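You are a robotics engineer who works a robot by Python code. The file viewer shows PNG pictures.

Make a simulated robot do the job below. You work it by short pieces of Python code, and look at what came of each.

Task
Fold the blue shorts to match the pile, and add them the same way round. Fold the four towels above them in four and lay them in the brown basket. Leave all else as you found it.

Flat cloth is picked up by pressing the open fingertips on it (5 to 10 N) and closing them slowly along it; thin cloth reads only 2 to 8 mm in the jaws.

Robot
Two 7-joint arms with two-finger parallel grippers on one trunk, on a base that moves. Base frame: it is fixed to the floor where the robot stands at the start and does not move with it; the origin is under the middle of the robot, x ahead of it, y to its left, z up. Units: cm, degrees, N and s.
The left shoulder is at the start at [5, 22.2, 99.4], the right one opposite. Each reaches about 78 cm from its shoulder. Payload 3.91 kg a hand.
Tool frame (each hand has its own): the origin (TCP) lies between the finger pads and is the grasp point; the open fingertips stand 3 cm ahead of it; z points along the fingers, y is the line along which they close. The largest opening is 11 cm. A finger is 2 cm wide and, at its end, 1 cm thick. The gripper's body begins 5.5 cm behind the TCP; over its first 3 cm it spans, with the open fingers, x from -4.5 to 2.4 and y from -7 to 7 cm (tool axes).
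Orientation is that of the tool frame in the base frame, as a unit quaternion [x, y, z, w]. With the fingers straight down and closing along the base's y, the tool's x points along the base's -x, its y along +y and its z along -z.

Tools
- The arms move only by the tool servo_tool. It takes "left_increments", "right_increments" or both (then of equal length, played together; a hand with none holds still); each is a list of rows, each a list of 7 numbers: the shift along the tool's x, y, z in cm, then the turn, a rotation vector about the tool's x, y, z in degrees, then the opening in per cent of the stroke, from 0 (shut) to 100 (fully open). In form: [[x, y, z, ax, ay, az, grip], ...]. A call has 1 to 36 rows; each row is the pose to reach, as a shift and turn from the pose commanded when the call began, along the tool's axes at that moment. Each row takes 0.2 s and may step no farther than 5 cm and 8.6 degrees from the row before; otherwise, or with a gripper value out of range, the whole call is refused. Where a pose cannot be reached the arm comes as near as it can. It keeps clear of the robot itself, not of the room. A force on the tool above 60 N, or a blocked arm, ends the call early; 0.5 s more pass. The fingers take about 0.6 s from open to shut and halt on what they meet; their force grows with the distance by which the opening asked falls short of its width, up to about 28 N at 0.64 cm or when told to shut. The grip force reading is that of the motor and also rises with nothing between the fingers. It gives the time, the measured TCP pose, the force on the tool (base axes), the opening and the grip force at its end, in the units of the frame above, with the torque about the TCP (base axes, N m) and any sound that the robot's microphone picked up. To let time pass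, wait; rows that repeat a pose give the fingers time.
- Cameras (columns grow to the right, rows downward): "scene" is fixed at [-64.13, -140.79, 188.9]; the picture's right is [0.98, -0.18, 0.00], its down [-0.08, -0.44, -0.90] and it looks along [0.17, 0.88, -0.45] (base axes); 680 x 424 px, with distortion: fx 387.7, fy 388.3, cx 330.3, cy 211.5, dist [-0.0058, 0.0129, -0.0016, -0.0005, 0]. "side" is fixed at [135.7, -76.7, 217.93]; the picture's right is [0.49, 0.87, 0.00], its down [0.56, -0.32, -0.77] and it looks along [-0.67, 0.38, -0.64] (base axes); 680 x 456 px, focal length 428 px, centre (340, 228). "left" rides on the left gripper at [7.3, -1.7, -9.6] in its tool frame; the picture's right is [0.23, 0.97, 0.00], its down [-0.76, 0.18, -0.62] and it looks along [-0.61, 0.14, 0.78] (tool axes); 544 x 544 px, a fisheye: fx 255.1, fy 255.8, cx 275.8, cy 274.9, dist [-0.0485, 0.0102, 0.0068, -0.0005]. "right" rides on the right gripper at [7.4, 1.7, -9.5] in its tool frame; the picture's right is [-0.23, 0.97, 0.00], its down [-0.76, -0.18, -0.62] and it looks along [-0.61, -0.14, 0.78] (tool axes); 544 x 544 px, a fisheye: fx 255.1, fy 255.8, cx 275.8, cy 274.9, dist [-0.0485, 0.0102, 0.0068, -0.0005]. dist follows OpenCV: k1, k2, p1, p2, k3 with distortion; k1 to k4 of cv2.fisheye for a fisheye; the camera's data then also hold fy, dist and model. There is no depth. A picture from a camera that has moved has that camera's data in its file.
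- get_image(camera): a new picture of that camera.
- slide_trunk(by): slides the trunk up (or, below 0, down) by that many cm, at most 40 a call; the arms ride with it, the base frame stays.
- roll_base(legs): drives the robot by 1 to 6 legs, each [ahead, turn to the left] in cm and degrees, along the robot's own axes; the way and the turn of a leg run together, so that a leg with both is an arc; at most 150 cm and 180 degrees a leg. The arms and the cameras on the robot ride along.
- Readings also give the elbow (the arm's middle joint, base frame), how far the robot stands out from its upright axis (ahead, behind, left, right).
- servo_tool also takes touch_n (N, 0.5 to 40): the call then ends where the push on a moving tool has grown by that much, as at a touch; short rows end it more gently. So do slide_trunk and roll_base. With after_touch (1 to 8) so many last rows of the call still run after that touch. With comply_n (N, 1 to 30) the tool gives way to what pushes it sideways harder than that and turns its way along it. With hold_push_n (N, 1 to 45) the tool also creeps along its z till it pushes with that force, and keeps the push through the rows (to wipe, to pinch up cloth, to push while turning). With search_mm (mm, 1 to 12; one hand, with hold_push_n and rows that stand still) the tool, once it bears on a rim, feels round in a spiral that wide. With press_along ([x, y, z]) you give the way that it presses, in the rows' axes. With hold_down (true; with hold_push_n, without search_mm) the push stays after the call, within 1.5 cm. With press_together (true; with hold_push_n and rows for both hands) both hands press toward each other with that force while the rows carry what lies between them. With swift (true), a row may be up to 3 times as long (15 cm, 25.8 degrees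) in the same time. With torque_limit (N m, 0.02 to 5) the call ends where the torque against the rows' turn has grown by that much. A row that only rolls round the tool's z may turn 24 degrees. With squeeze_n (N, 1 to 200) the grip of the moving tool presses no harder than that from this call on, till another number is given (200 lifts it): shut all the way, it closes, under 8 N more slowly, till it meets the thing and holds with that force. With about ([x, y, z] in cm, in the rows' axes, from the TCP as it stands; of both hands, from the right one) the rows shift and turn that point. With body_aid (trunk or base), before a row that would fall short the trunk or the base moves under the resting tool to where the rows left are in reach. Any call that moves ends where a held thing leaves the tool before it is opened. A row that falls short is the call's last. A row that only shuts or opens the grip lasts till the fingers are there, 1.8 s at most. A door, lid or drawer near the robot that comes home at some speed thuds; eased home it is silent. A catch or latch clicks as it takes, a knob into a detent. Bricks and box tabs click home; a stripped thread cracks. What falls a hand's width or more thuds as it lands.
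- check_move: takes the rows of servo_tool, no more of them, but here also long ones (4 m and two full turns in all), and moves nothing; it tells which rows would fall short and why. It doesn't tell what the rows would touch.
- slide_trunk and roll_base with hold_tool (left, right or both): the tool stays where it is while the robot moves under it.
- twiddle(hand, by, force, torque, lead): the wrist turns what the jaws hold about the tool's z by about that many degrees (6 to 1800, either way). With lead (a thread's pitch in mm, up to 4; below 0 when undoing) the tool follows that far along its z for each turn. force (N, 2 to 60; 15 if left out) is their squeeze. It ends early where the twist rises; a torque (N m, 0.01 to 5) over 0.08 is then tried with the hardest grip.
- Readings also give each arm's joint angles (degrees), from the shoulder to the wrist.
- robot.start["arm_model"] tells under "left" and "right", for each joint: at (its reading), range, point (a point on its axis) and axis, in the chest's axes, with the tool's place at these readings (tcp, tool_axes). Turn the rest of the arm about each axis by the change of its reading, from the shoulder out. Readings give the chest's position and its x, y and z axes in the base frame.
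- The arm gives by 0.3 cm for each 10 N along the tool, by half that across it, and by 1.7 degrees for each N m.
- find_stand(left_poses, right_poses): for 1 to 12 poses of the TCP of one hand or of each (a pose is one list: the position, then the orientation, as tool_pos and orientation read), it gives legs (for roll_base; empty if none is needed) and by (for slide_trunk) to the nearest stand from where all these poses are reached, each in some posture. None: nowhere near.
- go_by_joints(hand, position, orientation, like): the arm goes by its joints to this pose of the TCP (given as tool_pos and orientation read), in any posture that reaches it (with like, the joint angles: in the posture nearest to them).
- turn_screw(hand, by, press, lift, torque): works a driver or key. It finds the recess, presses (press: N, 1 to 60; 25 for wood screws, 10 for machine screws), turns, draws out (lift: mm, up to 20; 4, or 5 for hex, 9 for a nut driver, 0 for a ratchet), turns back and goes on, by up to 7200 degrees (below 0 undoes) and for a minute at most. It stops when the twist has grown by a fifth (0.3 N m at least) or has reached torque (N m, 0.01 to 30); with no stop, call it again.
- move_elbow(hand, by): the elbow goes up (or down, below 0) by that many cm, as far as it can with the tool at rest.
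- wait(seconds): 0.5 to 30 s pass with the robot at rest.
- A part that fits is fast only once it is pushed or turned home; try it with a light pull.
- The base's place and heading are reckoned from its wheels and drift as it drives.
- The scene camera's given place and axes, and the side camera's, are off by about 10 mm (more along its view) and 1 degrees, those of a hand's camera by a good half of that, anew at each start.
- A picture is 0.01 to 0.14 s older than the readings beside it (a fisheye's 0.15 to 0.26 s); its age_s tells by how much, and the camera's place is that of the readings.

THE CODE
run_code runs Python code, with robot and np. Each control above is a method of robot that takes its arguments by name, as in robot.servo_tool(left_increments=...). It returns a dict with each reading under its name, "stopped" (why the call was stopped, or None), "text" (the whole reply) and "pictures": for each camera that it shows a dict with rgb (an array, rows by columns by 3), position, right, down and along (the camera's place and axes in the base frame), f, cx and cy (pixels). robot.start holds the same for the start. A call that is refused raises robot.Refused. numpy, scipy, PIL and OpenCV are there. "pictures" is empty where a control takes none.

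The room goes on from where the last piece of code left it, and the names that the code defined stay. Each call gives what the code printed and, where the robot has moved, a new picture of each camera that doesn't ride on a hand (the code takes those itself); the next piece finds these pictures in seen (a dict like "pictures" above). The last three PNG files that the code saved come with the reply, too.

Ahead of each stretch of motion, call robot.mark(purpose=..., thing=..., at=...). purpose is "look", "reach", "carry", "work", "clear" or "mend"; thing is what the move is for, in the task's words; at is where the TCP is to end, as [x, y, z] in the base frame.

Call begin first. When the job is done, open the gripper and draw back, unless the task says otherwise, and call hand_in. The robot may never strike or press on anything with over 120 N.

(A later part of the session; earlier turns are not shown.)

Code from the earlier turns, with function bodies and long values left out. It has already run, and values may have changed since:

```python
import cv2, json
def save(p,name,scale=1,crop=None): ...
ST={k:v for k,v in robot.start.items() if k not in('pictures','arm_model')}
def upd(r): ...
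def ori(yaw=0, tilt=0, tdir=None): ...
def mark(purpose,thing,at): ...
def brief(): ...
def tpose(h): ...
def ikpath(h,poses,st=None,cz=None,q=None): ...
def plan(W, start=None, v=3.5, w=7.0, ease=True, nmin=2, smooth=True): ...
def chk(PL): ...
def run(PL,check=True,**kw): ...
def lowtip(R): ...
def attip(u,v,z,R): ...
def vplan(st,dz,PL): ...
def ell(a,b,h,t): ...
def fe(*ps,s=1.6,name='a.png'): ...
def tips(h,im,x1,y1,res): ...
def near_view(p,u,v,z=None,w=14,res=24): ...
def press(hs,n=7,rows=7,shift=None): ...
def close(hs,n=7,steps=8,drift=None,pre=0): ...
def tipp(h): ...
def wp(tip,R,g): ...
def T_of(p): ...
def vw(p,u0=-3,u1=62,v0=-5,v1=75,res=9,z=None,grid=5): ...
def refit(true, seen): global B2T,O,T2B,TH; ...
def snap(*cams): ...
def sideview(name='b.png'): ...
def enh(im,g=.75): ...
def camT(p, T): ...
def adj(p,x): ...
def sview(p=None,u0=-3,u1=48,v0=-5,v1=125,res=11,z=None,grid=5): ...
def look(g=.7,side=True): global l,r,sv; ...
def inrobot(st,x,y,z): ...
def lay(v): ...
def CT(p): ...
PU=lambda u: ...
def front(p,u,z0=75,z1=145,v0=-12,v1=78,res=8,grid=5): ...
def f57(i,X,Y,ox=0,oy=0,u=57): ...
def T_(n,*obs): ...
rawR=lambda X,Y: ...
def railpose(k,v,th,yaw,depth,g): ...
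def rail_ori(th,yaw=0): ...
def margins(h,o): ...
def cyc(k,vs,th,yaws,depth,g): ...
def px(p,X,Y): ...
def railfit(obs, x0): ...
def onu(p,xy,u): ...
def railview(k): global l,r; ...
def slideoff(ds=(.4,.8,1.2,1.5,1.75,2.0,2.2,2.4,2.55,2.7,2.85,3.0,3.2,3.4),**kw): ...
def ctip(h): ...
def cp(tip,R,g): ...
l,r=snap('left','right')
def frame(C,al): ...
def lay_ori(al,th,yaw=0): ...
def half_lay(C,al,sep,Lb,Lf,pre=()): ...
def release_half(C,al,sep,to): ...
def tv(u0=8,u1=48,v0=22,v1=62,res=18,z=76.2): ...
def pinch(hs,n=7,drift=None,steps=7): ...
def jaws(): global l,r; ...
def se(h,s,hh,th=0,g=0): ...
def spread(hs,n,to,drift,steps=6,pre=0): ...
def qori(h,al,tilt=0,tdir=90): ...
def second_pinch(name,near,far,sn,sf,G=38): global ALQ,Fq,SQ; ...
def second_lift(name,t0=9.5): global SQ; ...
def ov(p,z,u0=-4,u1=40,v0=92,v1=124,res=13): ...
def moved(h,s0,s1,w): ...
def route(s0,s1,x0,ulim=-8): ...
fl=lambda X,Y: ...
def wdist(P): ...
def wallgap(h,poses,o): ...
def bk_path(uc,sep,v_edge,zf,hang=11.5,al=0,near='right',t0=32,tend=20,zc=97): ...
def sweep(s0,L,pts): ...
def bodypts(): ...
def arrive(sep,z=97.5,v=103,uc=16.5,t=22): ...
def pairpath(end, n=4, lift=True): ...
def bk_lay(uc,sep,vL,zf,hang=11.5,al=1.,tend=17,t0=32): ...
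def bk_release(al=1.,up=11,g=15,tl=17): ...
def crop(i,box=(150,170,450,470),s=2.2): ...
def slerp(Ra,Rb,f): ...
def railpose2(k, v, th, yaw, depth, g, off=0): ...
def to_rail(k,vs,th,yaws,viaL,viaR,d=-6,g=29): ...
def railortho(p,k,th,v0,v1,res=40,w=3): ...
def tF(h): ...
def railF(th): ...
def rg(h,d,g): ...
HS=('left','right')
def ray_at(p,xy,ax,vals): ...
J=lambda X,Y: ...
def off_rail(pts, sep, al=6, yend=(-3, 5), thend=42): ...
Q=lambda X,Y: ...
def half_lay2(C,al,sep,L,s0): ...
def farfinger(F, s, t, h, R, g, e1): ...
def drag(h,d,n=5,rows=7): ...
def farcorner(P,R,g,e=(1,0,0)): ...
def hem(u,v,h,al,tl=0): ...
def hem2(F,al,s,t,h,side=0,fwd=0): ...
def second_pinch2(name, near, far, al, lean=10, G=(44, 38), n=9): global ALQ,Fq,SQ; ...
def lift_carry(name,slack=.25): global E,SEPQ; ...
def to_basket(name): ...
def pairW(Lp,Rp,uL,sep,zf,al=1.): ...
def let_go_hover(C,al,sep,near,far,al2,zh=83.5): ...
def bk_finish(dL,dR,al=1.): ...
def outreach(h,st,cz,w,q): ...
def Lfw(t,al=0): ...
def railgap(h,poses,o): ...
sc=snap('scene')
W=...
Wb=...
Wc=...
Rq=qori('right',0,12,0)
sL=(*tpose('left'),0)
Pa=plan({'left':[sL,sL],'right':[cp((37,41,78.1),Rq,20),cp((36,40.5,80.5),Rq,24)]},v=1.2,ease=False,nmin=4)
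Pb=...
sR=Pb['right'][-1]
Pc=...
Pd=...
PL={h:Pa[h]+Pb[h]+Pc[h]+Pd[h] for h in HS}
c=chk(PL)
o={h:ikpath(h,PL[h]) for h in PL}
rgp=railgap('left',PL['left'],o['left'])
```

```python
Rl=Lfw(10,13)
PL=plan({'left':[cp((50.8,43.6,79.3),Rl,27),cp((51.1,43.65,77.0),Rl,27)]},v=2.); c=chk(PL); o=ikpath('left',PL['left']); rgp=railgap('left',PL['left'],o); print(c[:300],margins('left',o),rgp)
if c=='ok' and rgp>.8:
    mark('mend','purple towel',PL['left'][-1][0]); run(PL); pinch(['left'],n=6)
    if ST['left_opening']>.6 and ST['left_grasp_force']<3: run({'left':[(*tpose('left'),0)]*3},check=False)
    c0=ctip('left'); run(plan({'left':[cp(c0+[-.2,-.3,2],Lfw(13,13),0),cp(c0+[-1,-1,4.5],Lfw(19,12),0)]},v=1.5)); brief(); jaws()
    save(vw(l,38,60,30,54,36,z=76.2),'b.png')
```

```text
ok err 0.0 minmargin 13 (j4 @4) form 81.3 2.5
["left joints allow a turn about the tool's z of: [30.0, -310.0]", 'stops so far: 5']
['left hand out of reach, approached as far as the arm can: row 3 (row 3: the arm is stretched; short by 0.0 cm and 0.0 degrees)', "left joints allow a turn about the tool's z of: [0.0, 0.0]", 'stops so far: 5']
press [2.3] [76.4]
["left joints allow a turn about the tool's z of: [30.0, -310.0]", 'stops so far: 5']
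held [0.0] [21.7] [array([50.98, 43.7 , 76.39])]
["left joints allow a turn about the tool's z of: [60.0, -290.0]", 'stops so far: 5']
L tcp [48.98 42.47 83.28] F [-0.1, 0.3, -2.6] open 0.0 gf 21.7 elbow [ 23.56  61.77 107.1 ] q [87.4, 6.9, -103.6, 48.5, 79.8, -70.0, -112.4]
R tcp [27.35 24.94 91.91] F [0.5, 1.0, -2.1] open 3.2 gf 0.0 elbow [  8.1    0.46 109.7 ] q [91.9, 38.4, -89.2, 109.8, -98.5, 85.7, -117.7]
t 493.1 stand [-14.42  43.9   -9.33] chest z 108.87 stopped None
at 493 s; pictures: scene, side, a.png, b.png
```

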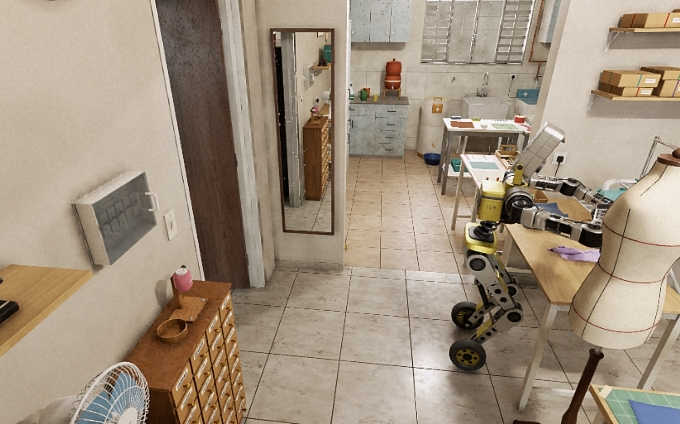

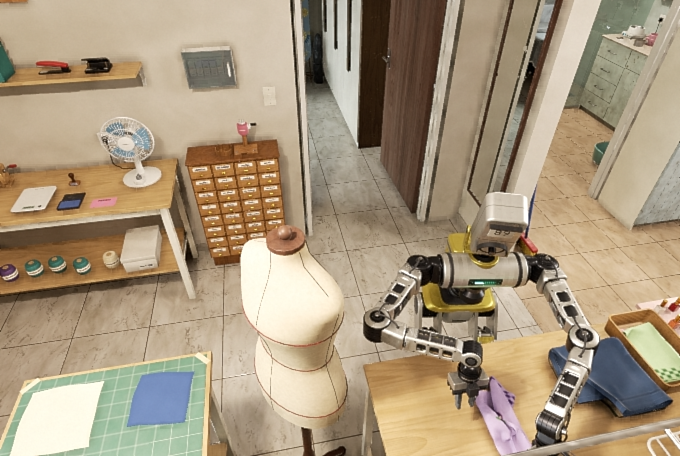

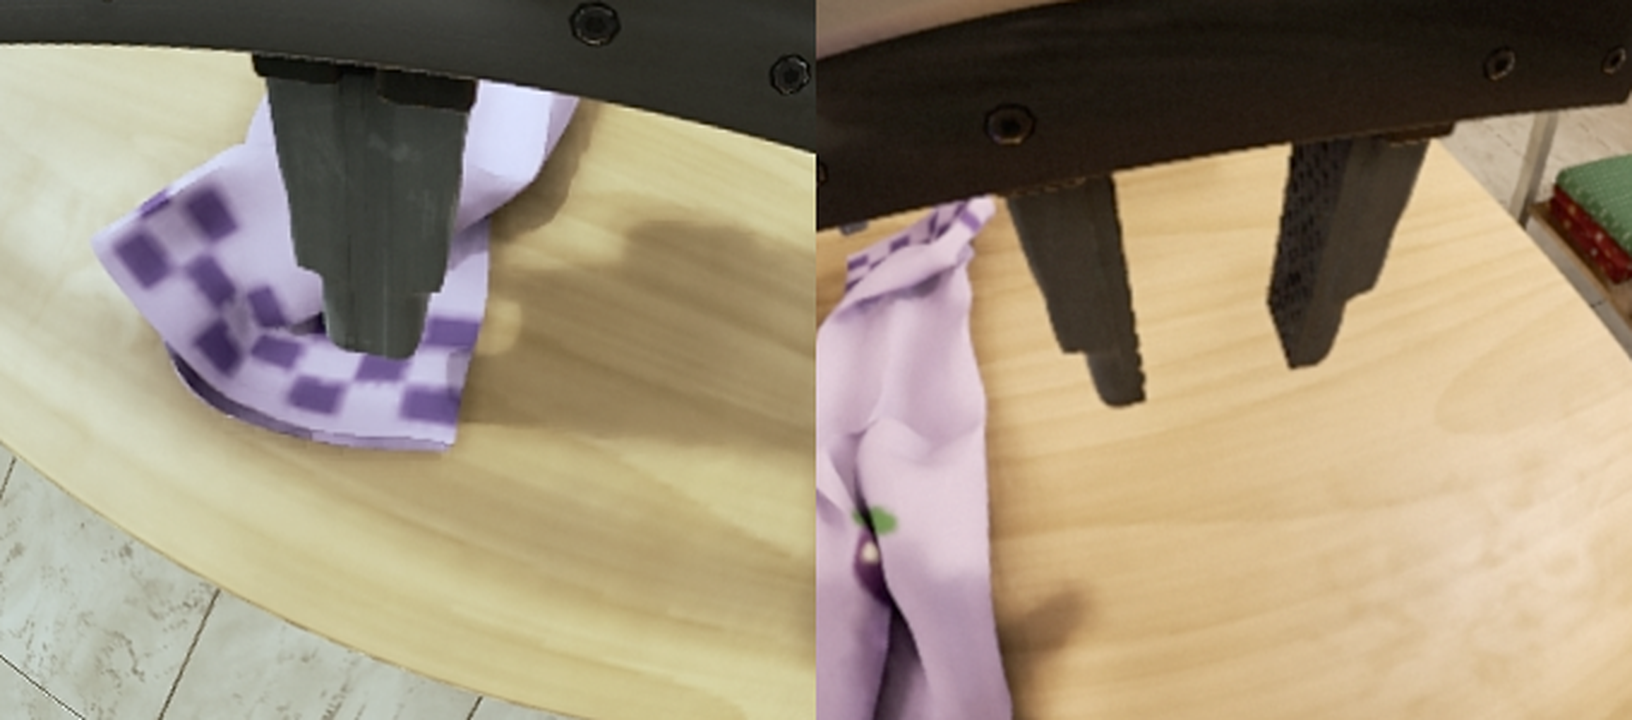

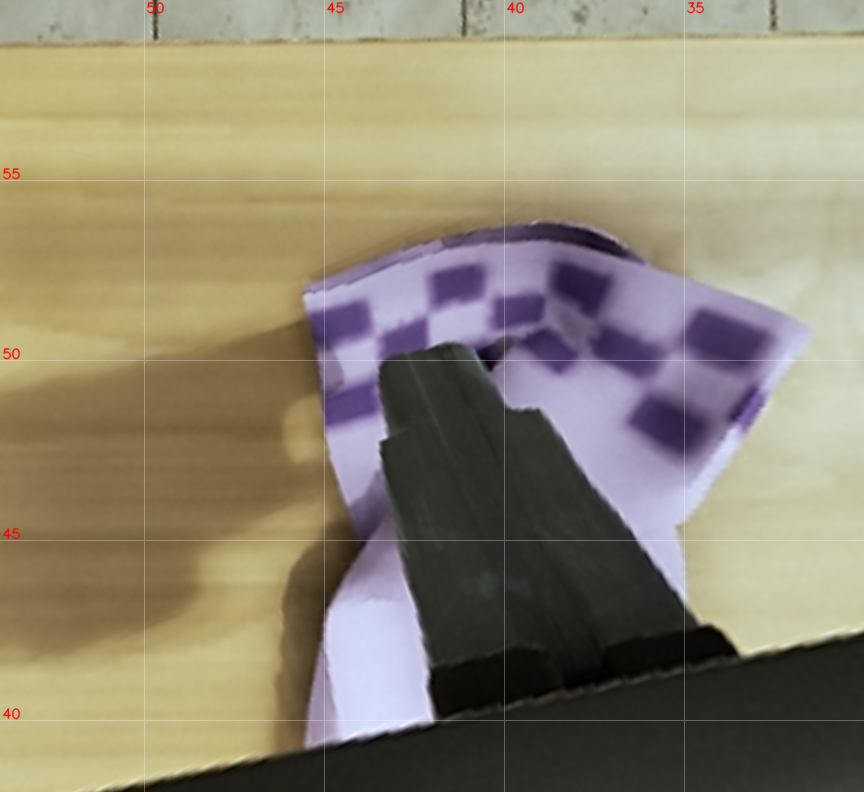

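```python
mark('mend','purple towel',(51,43,79)); upd(robot.slide_trunk(by=-5,hold_tool='both')); print(ST['chest position'])
Rl=Lfw(15,16)
PL=plan({'left':[cp((50.7,42.8,79.6),Rl,27),cp((51.2,42.85,77.1),Rl,27)]},v=1.6,nmin=4); c=chk(PL); o=ikpath('left',PL['left']+[cp((51.2,42.85,75.8),Rl,27)]); rgp=railgap('left',PL['left'],o); print(c[:300],margins('left',o),o[-1]['q'],rgp)
if c=='ok' and rgp>.8 and o[-1]['q'][3]>22:
    run(PL); pinch(['left'],n=7)
    if ST['left_opening']>.15:
        c0=ctip('left'); run(plan({'left':[cp(c0+[-.2,-.3,2],Lfw(17,15),0),cp(c0+[-1,-1,4.5],Lfw(21,13),0)]},v=1.5))
    brief(); jaws(); save(vw(l,38,60,30,54,36,z=76.2),'b.png')
```

```text
[63.15, 22.29, 103.92]
ok err 0.0 minmargin 24 (j2 @4) form 84.9 [  86.22    1.03 -101.39   33.78   84.19  -72.82 -119.09] 4.0
["left joints allow a turn about the tool's z of: [50.0, -290.0]", 'stops so far: 5']
["left joints allow a turn about the tool's z of: [50.0, -290.0]", 'stops so far: 5']
press [6.8] [76.45]
["left joints allow a turn about the tool's z of: [50.0, -290.0]", 'stops so far: 5']
held [0.23] [27.3] [array([51.21, 42.89, 76.45])]
["left joints allow a turn about the tool's z of: [60.0, -290.0]", 'stops so far: 5']
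L tcp [49.15 41.76 83.27] F [0.3, 0.9, -2.1] open 0.23 gf 28.5 elbow [ 23.69  62.02 104.4 ] q [91.5, 7.4, -100.6, 51.3, 78.4, -74.5, -110.5]
R tcp [27.34 24.96 91.9 ] F [-1.0, 0.9, -0.4] open 3.2 gf 0.0 elbow [  8.04   0.65 107.2 ] q [97.3, 37.9, -86.2, 108.4, -92.4, 90.1, -118.8]
t 501.8 stand [-14.42  43.9   -9.33] chest z 103.91 stopped None
at 502 s; pictures: scene, side, a.png, b.png
```

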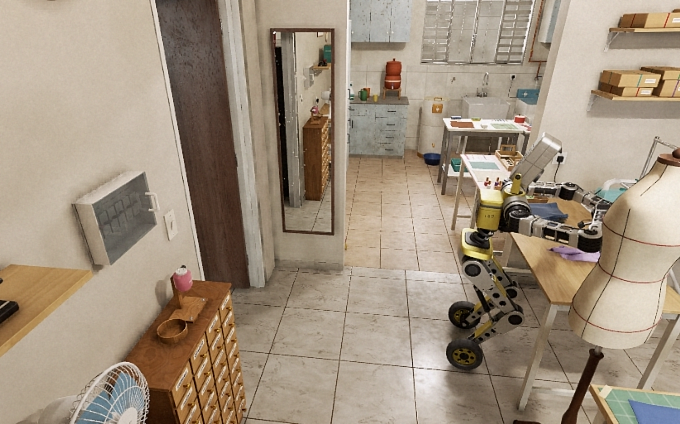

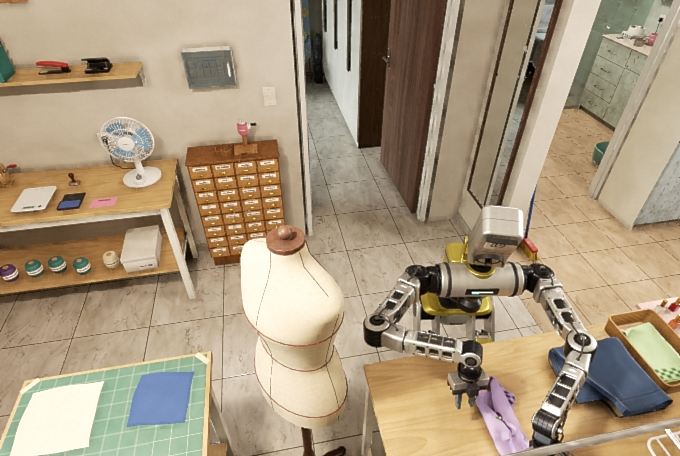

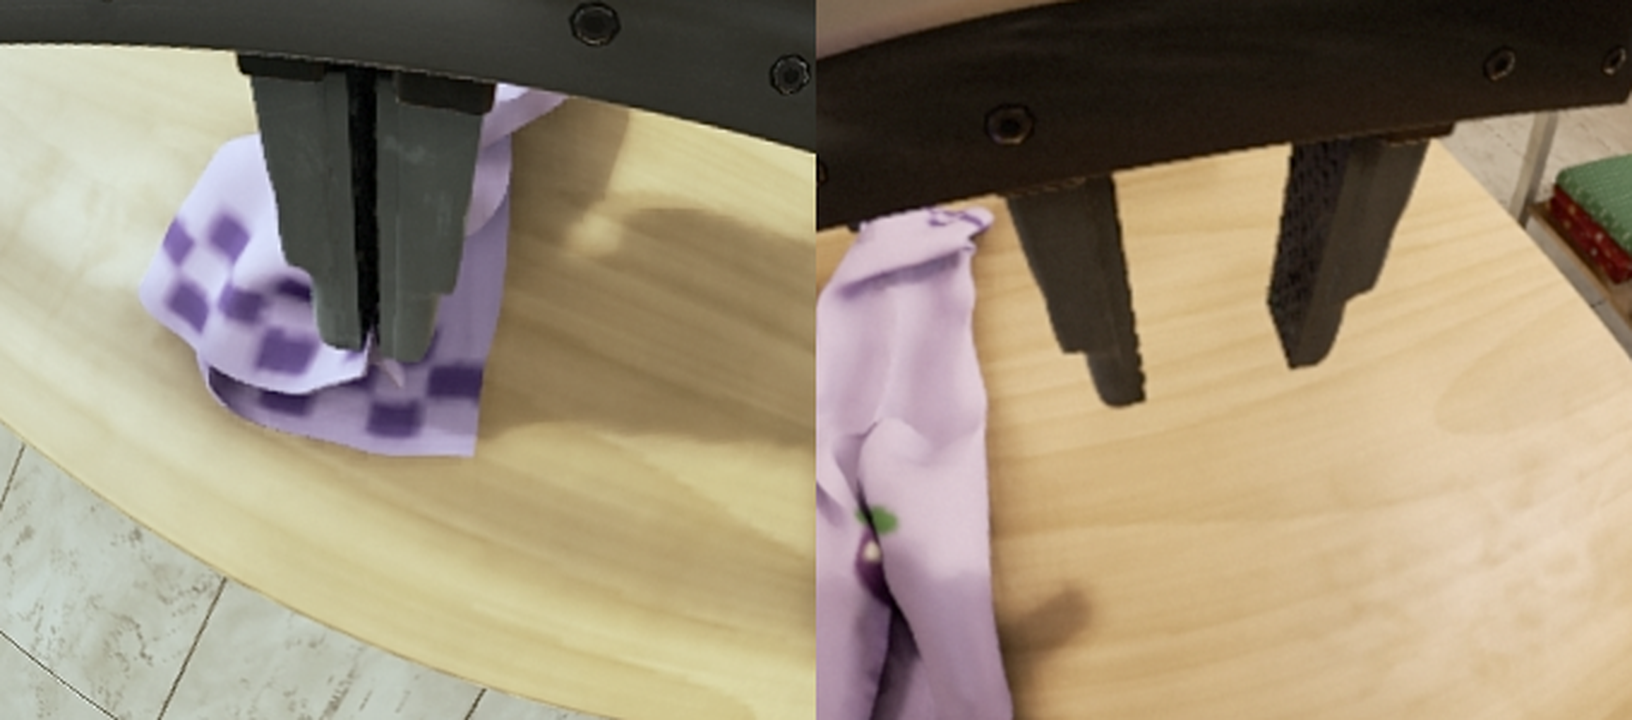

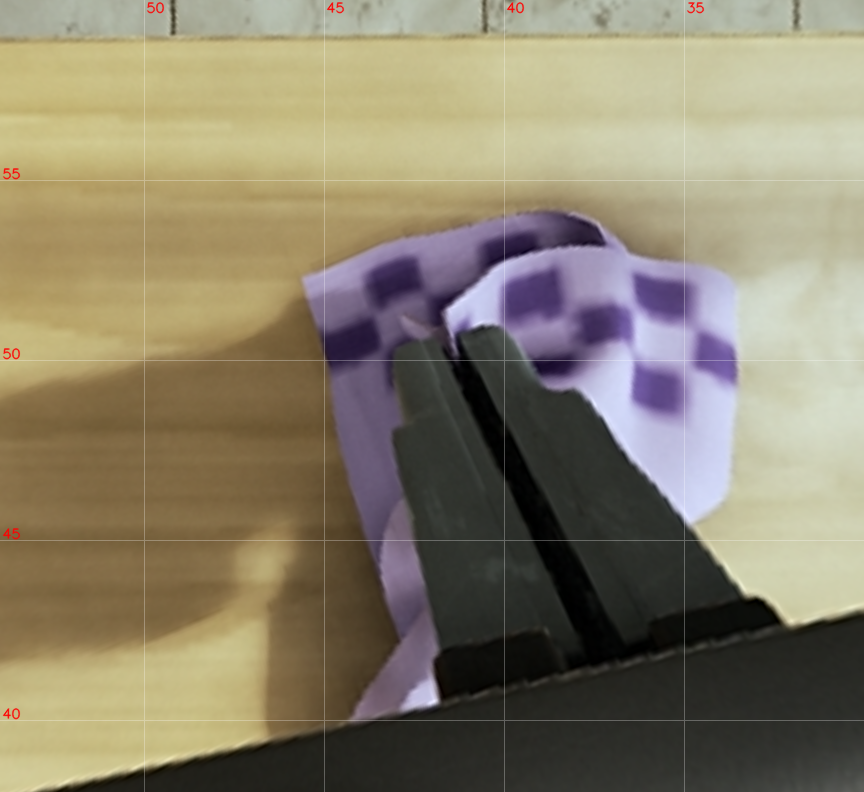

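```python
W={'left':[cp((48.5,39.5,87),Lfw(36,8),0),cp((46.5,36,95),Lfw(50,0),0),cp((45.5,33.5,101.5),Lfw(57,-8),0)],
   'right':[cp((27,23,89),Rq,30),cp((26,21,89),Rq,30),cp((25.5,19.5,89),Rq,30)]}
W.pop('right')
PL=plan(W,v=2.6,w=6); c=chk(PL); o=ikpath('left',PL['left']); rgp=railgap('left',PL['left'],o); print(len(PL['left']),c[:400],margins('left',o),rgp)
if c=='ok' and rgp>1.5:
    mark('mend','purple towel',PL['left'][-1][0]); run(PL); brief(); look(side=True)
```

```text
10 ok err 0.0 minmargin 32 (j2 @0) form 88.8 3.7
["left joints allow a turn about the tool's z of: [90.0, -320.0]", 'stops so far: 5']
L tcp [ 42.91  33.61 103.1 ] F [0.3, 0.0, -1.4] open 0.23 gf 27.7 elbow [ 21.35  63.93 115.8 ] q [114.7, 10.3, -103.1, 86.9, 57.4, -73.5, -93.7]
R tcp [27.33 24.95 91.89] F [0.2, 1.3, -0.5] open 3.2 gf 0.0 elbow [  8.04   0.65 107.1 ] q [97.4, 37.9, -86.2, 108.4, -92.3, 90.2, -118.8]
t 504.3 stand [-14.42  43.9   -9.33] chest z 103.83 stopped None
at 505 s; pictures: scene, side, a.png, b.png
```

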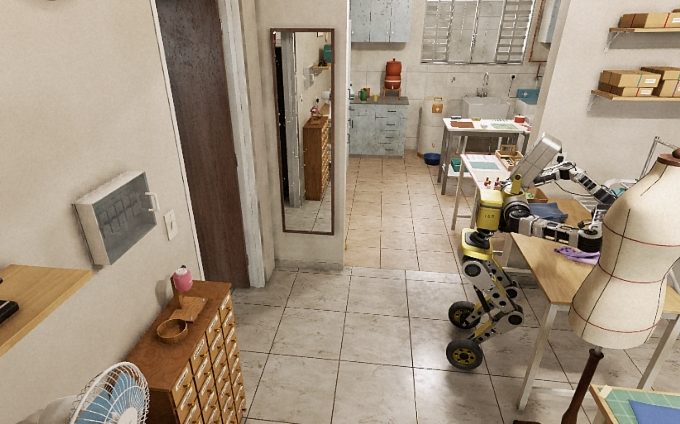

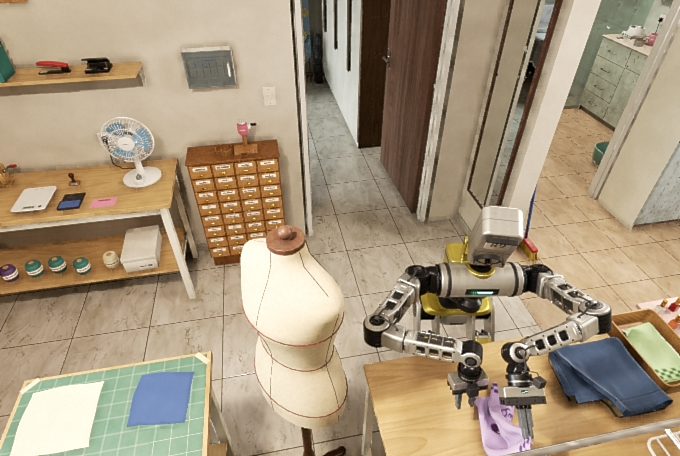

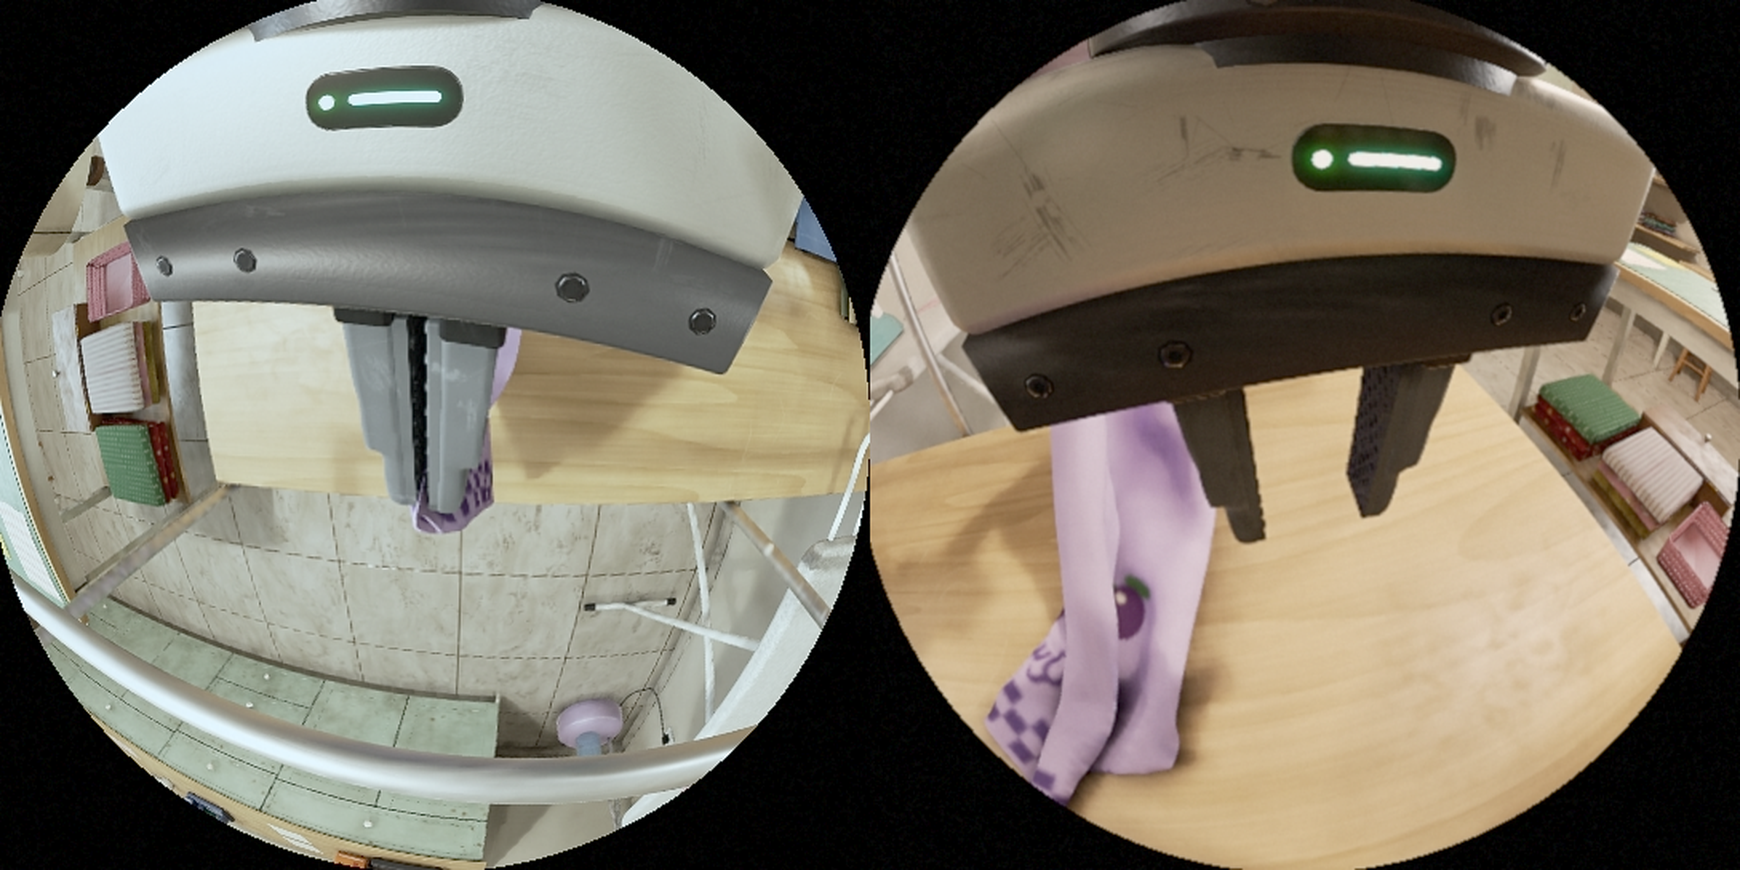

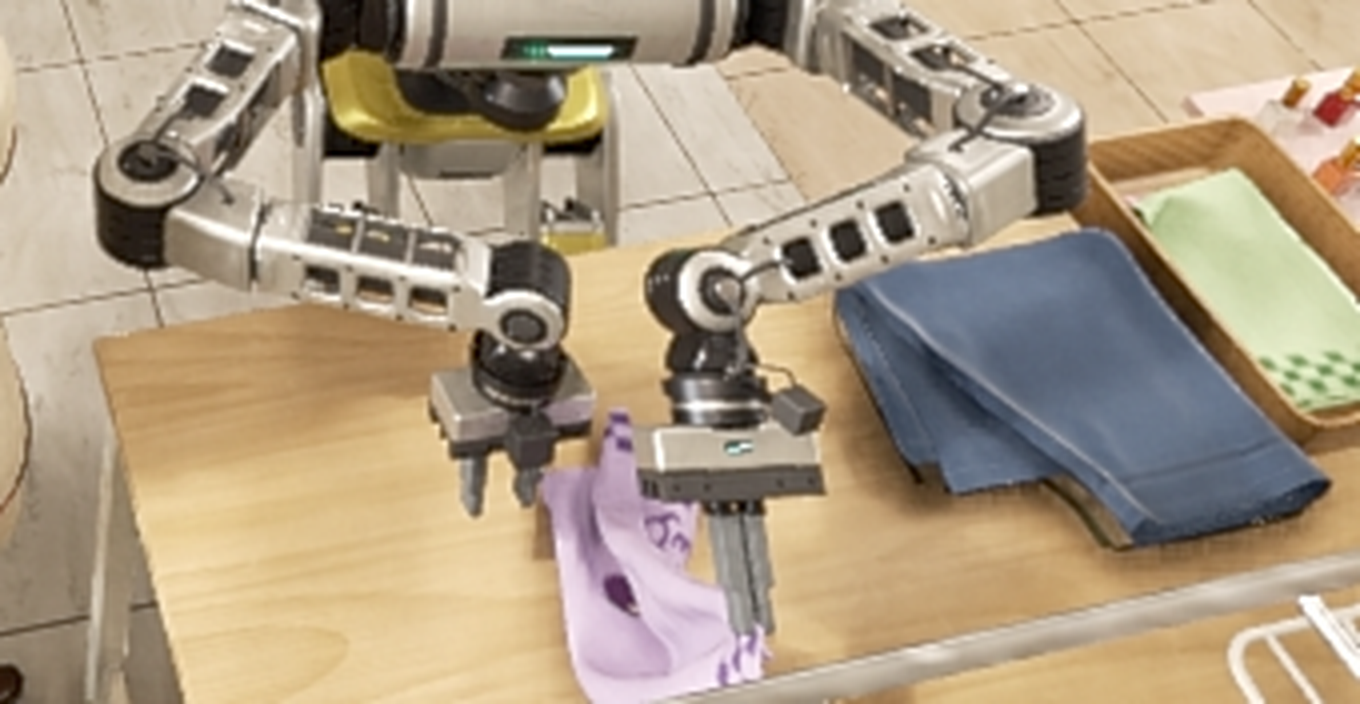

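```python
save(enh(l['rgb'][::-1,::-1],.9)[185:345,215:365],'a.png',6)
save(vw(l,30,60,22,56,30,z=76.2),'b.png')
sv=snap('side'); save(enh(sv['rgb'],.9)[385:456,460:560],'c.png',12)
```

```text
at 507 s; pictures: a.png, b.png, c.png
```

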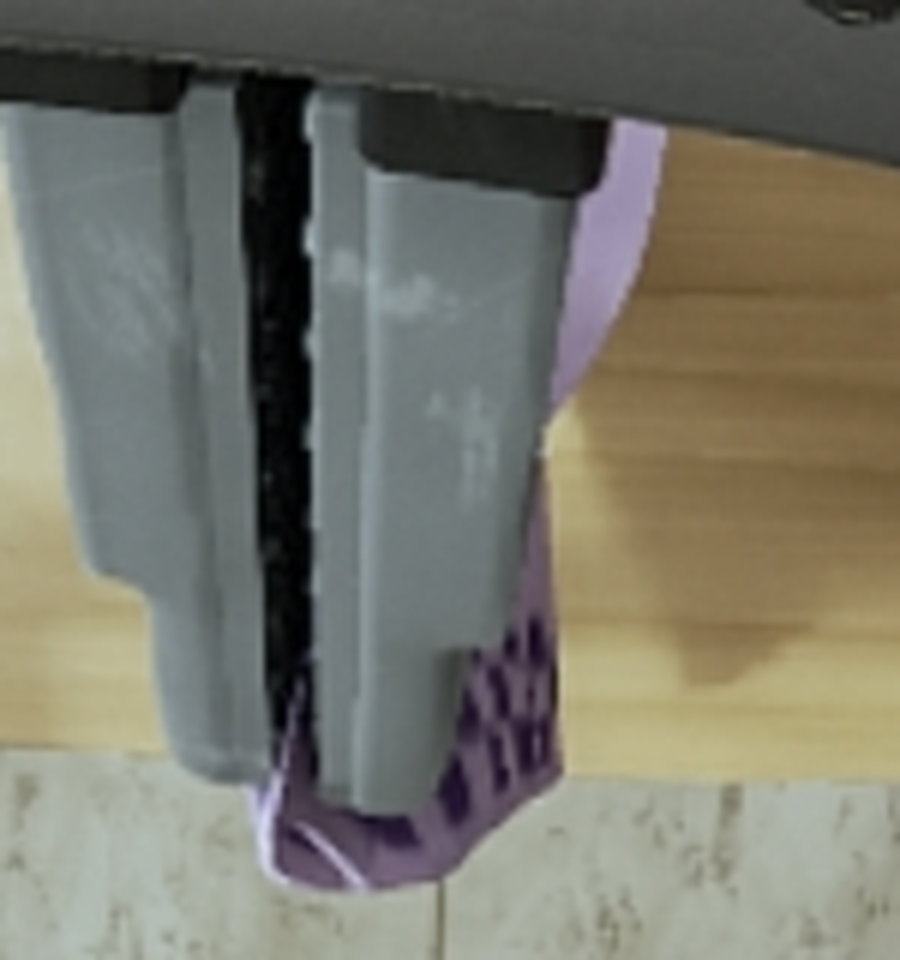

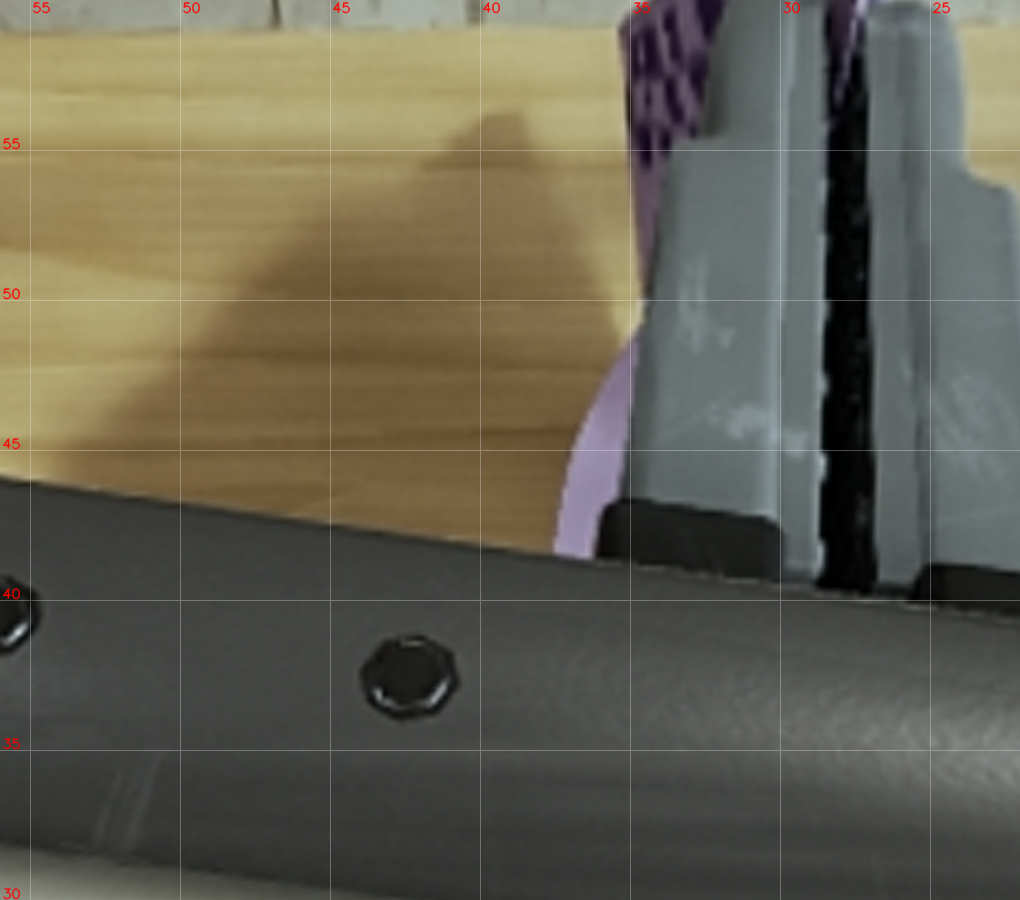

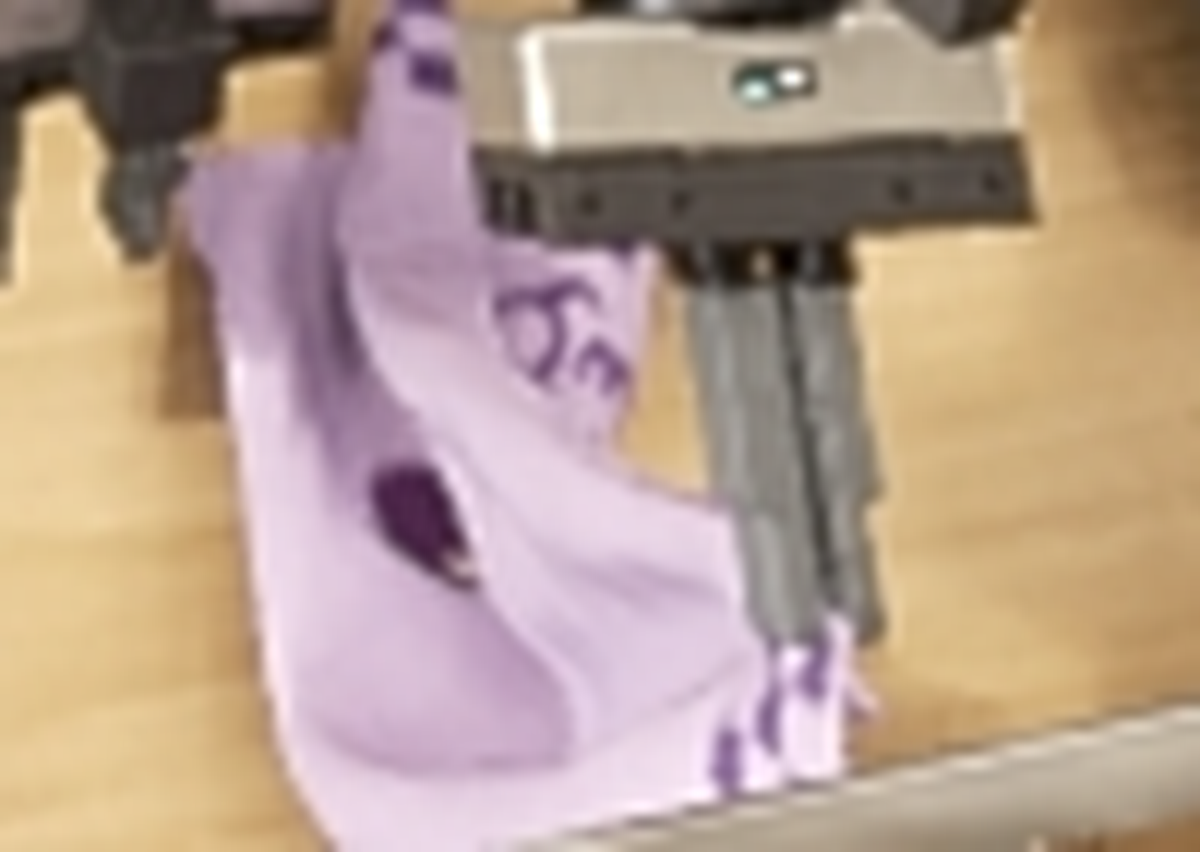

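```python
W={'left':[cp((43,37.5,99),Lfw(52,-2),0),cp((41.5,45,91),Lfw(40,8),0),cp((41,52,84),Lfw(27,15),0),cp((41,57.5,80),Lfw(20,18),0)]}
PL=plan(W,v=2.6,w=6); n=len(PL['left'])
sR=(*tpose('right'),30); Rn=qori('right',15,15,15)
PR=plan({'right':[cp((36,27,87.5),slerp(sR[1],Rn,.6),28),cp((43,30.5,85.5),Rn,27)]},v=3.5)['right']
PL['right']=([sR]*max(0,n-len(PR))+PR)[-n:]
c=chk(PL); o={h:ikpath(h,PL[h]) for h in PL}; print(n,len(PR),c[:400],[margins(h,o[h]) for h in PL],[railgap(h,PL[h],o[h]) for h in PL])
if c=='ok':
    mark('mend','purple towel',PL['left'][-1][0]); run(PL); brief(); look(side=False)
    save(np.hstack([vw(l,28,60,26,62,25,z=76.1),vw(r,28,60,26,62,25,z=76.1)]),'b.png')
```

```text
14 6 ok ['err 0.0 minmargin 33 (j6 @5) form 90.4', 'err 0.0 minmargin 17 (j7 @13) form 25.6'] [8.5, 7.4]
["left joints allow a turn about the tool's z of: [80.0, -270.0]", "right joints allow a turn about the tool's z of: [330.0, -10.0]", 'stops so far: 5']
L tcp [40.05 57.22 82.67] F [-0.5, -0.4, 0.6] open 0.23 gf 27.7 elbow [ 19.77  79.64 107.2 ] q [99.8, 42.4, -109.6, 99.0, 74.6, -74.1, -92.5]
R tcp [42.35 30.12 88.37] F [-0.3, 0.7, -1.1] open 2.91 gf 0.0 elbow [ 14.69  10.89 104.5 ] q [91.0, 14.5, -85.8, 63.7, -93.7, 79.5, -155.5]
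t 509.9 stand [-14.42  43.9   -9.33] chest z 103.89 stopped None
at 510 s; pictures: scene, side, a.png, b.png
```

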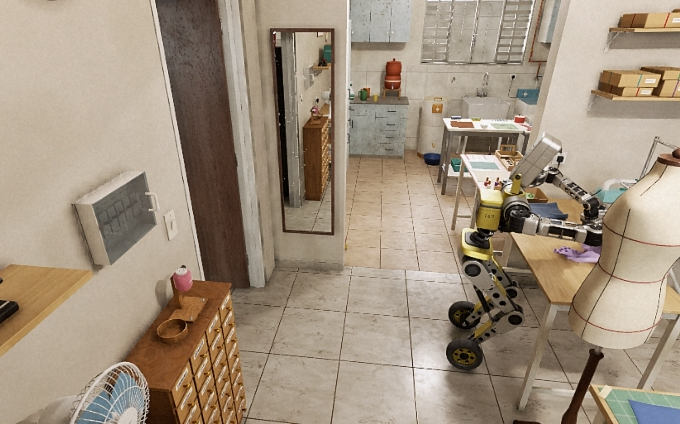

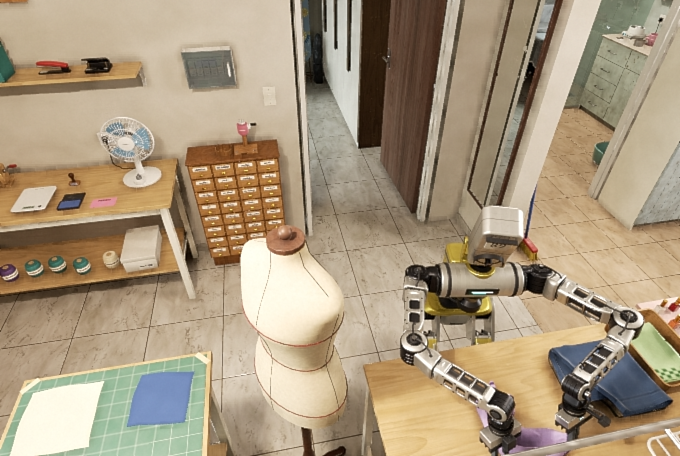

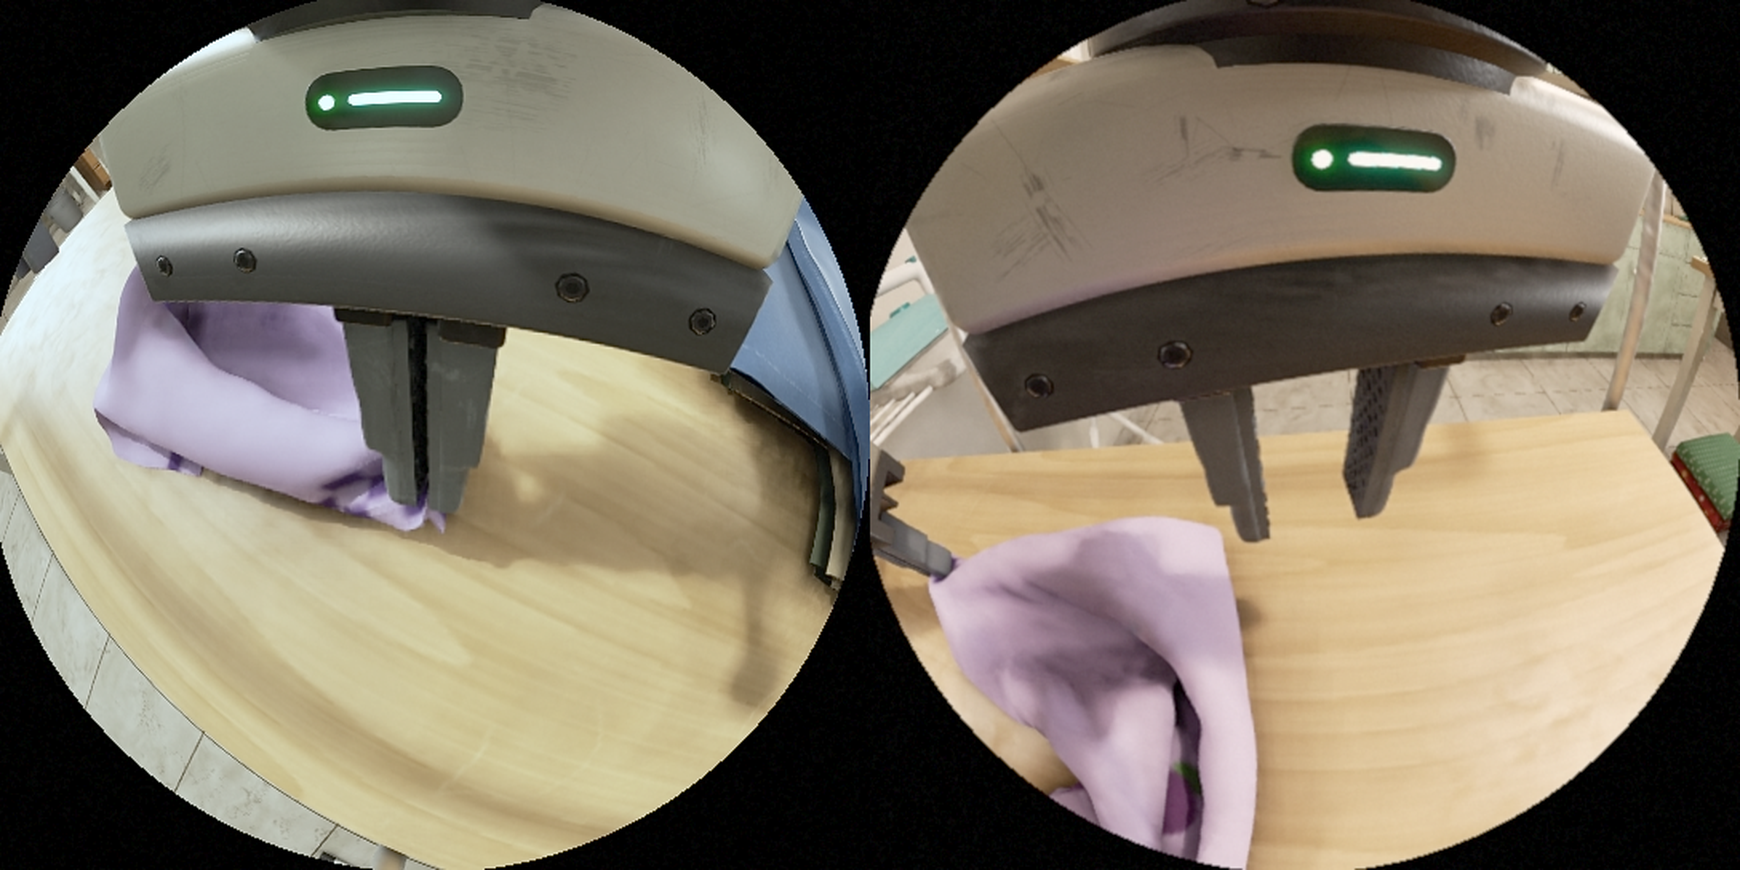

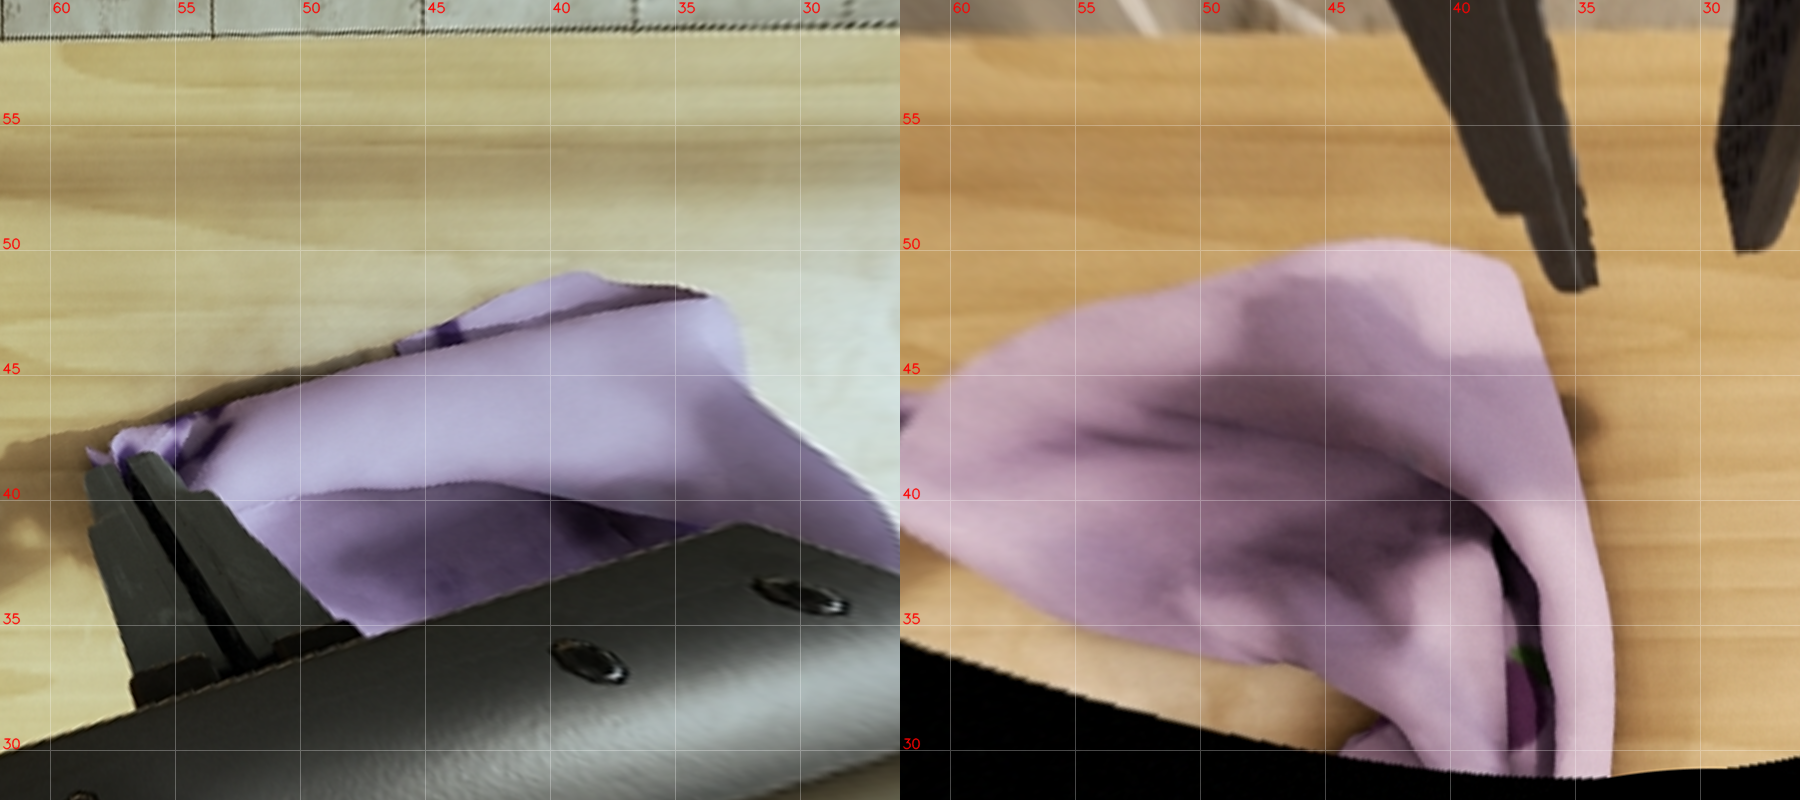

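```python
W={'left':[cp((37.5,56.5,83.5),Lfw(20,14),0),cp((32,56,85),Lfw(18,8),0),cp((27.5,56,84),Lfw(15,5),0)]}
R0=tpose('right')[1]; Rn=ori(-60,15,10)
W['right']=[cp((43.5,32,86),slerp(R0,Rn,.3),27),cp((44,35,86),slerp(R0,Rn,.7),27),cp((44.5,38,85),Rn,27)]
PL=plan(W,v=2.4,w=7.5); c=chk(PL); o={h:ikpath(h,PL[h]) for h in PL}; print(len(PL['left']),c[:400],[margins(h,o[h]) for h in PL],[railgap(h,PL[h],o[h]) for h in PL])
if c=='ok':
    mark('mend','purple towel',PL['right'][-1][0]); run(PL); brief(); look(side=False)
    save(np.hstack([vw(l,28,60,26,62,25,z=76.1),vw(r,28,60,26,62,25,z=76.1)]),'b.png')
```

```text
11 ok ['err 0.0 minmargin 16 (j4 @10) form 105.4', 'err 0.0 minmargin 22 (j7 @0) form 36.2'] [11.3, 6.7]
["left joints allow a turn about the tool's z of: [80.0, -260.0]", "right joints allow a turn about the tool's z of: [250.0, -90.0]", 'stops so far: 5']
L tcp [26.75 55.87 87.01] F [1.6, -0.1, -0.1] open 0.23 gf 28.1 elbow [ 16.8   83.65 109.3 ] q [106.9, 51.4, -105.8, 127.6, 81.6, -81.7, -88.8]
R tcp [43.69 37.89 87.9 ] F [0.2, 1.2, -0.5] open 2.91 gf 0.0 elbow [ 16.42  19.03 104.7 ] q [91.3, -1.4, -87.1, 50.9, -98.9, 80.5, -76.8]
t 512.6 stand [-14.42  43.9   -9.33] chest z 103.97 stopped None
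at 513 s; pictures: scene, side, a.png, b.png
```

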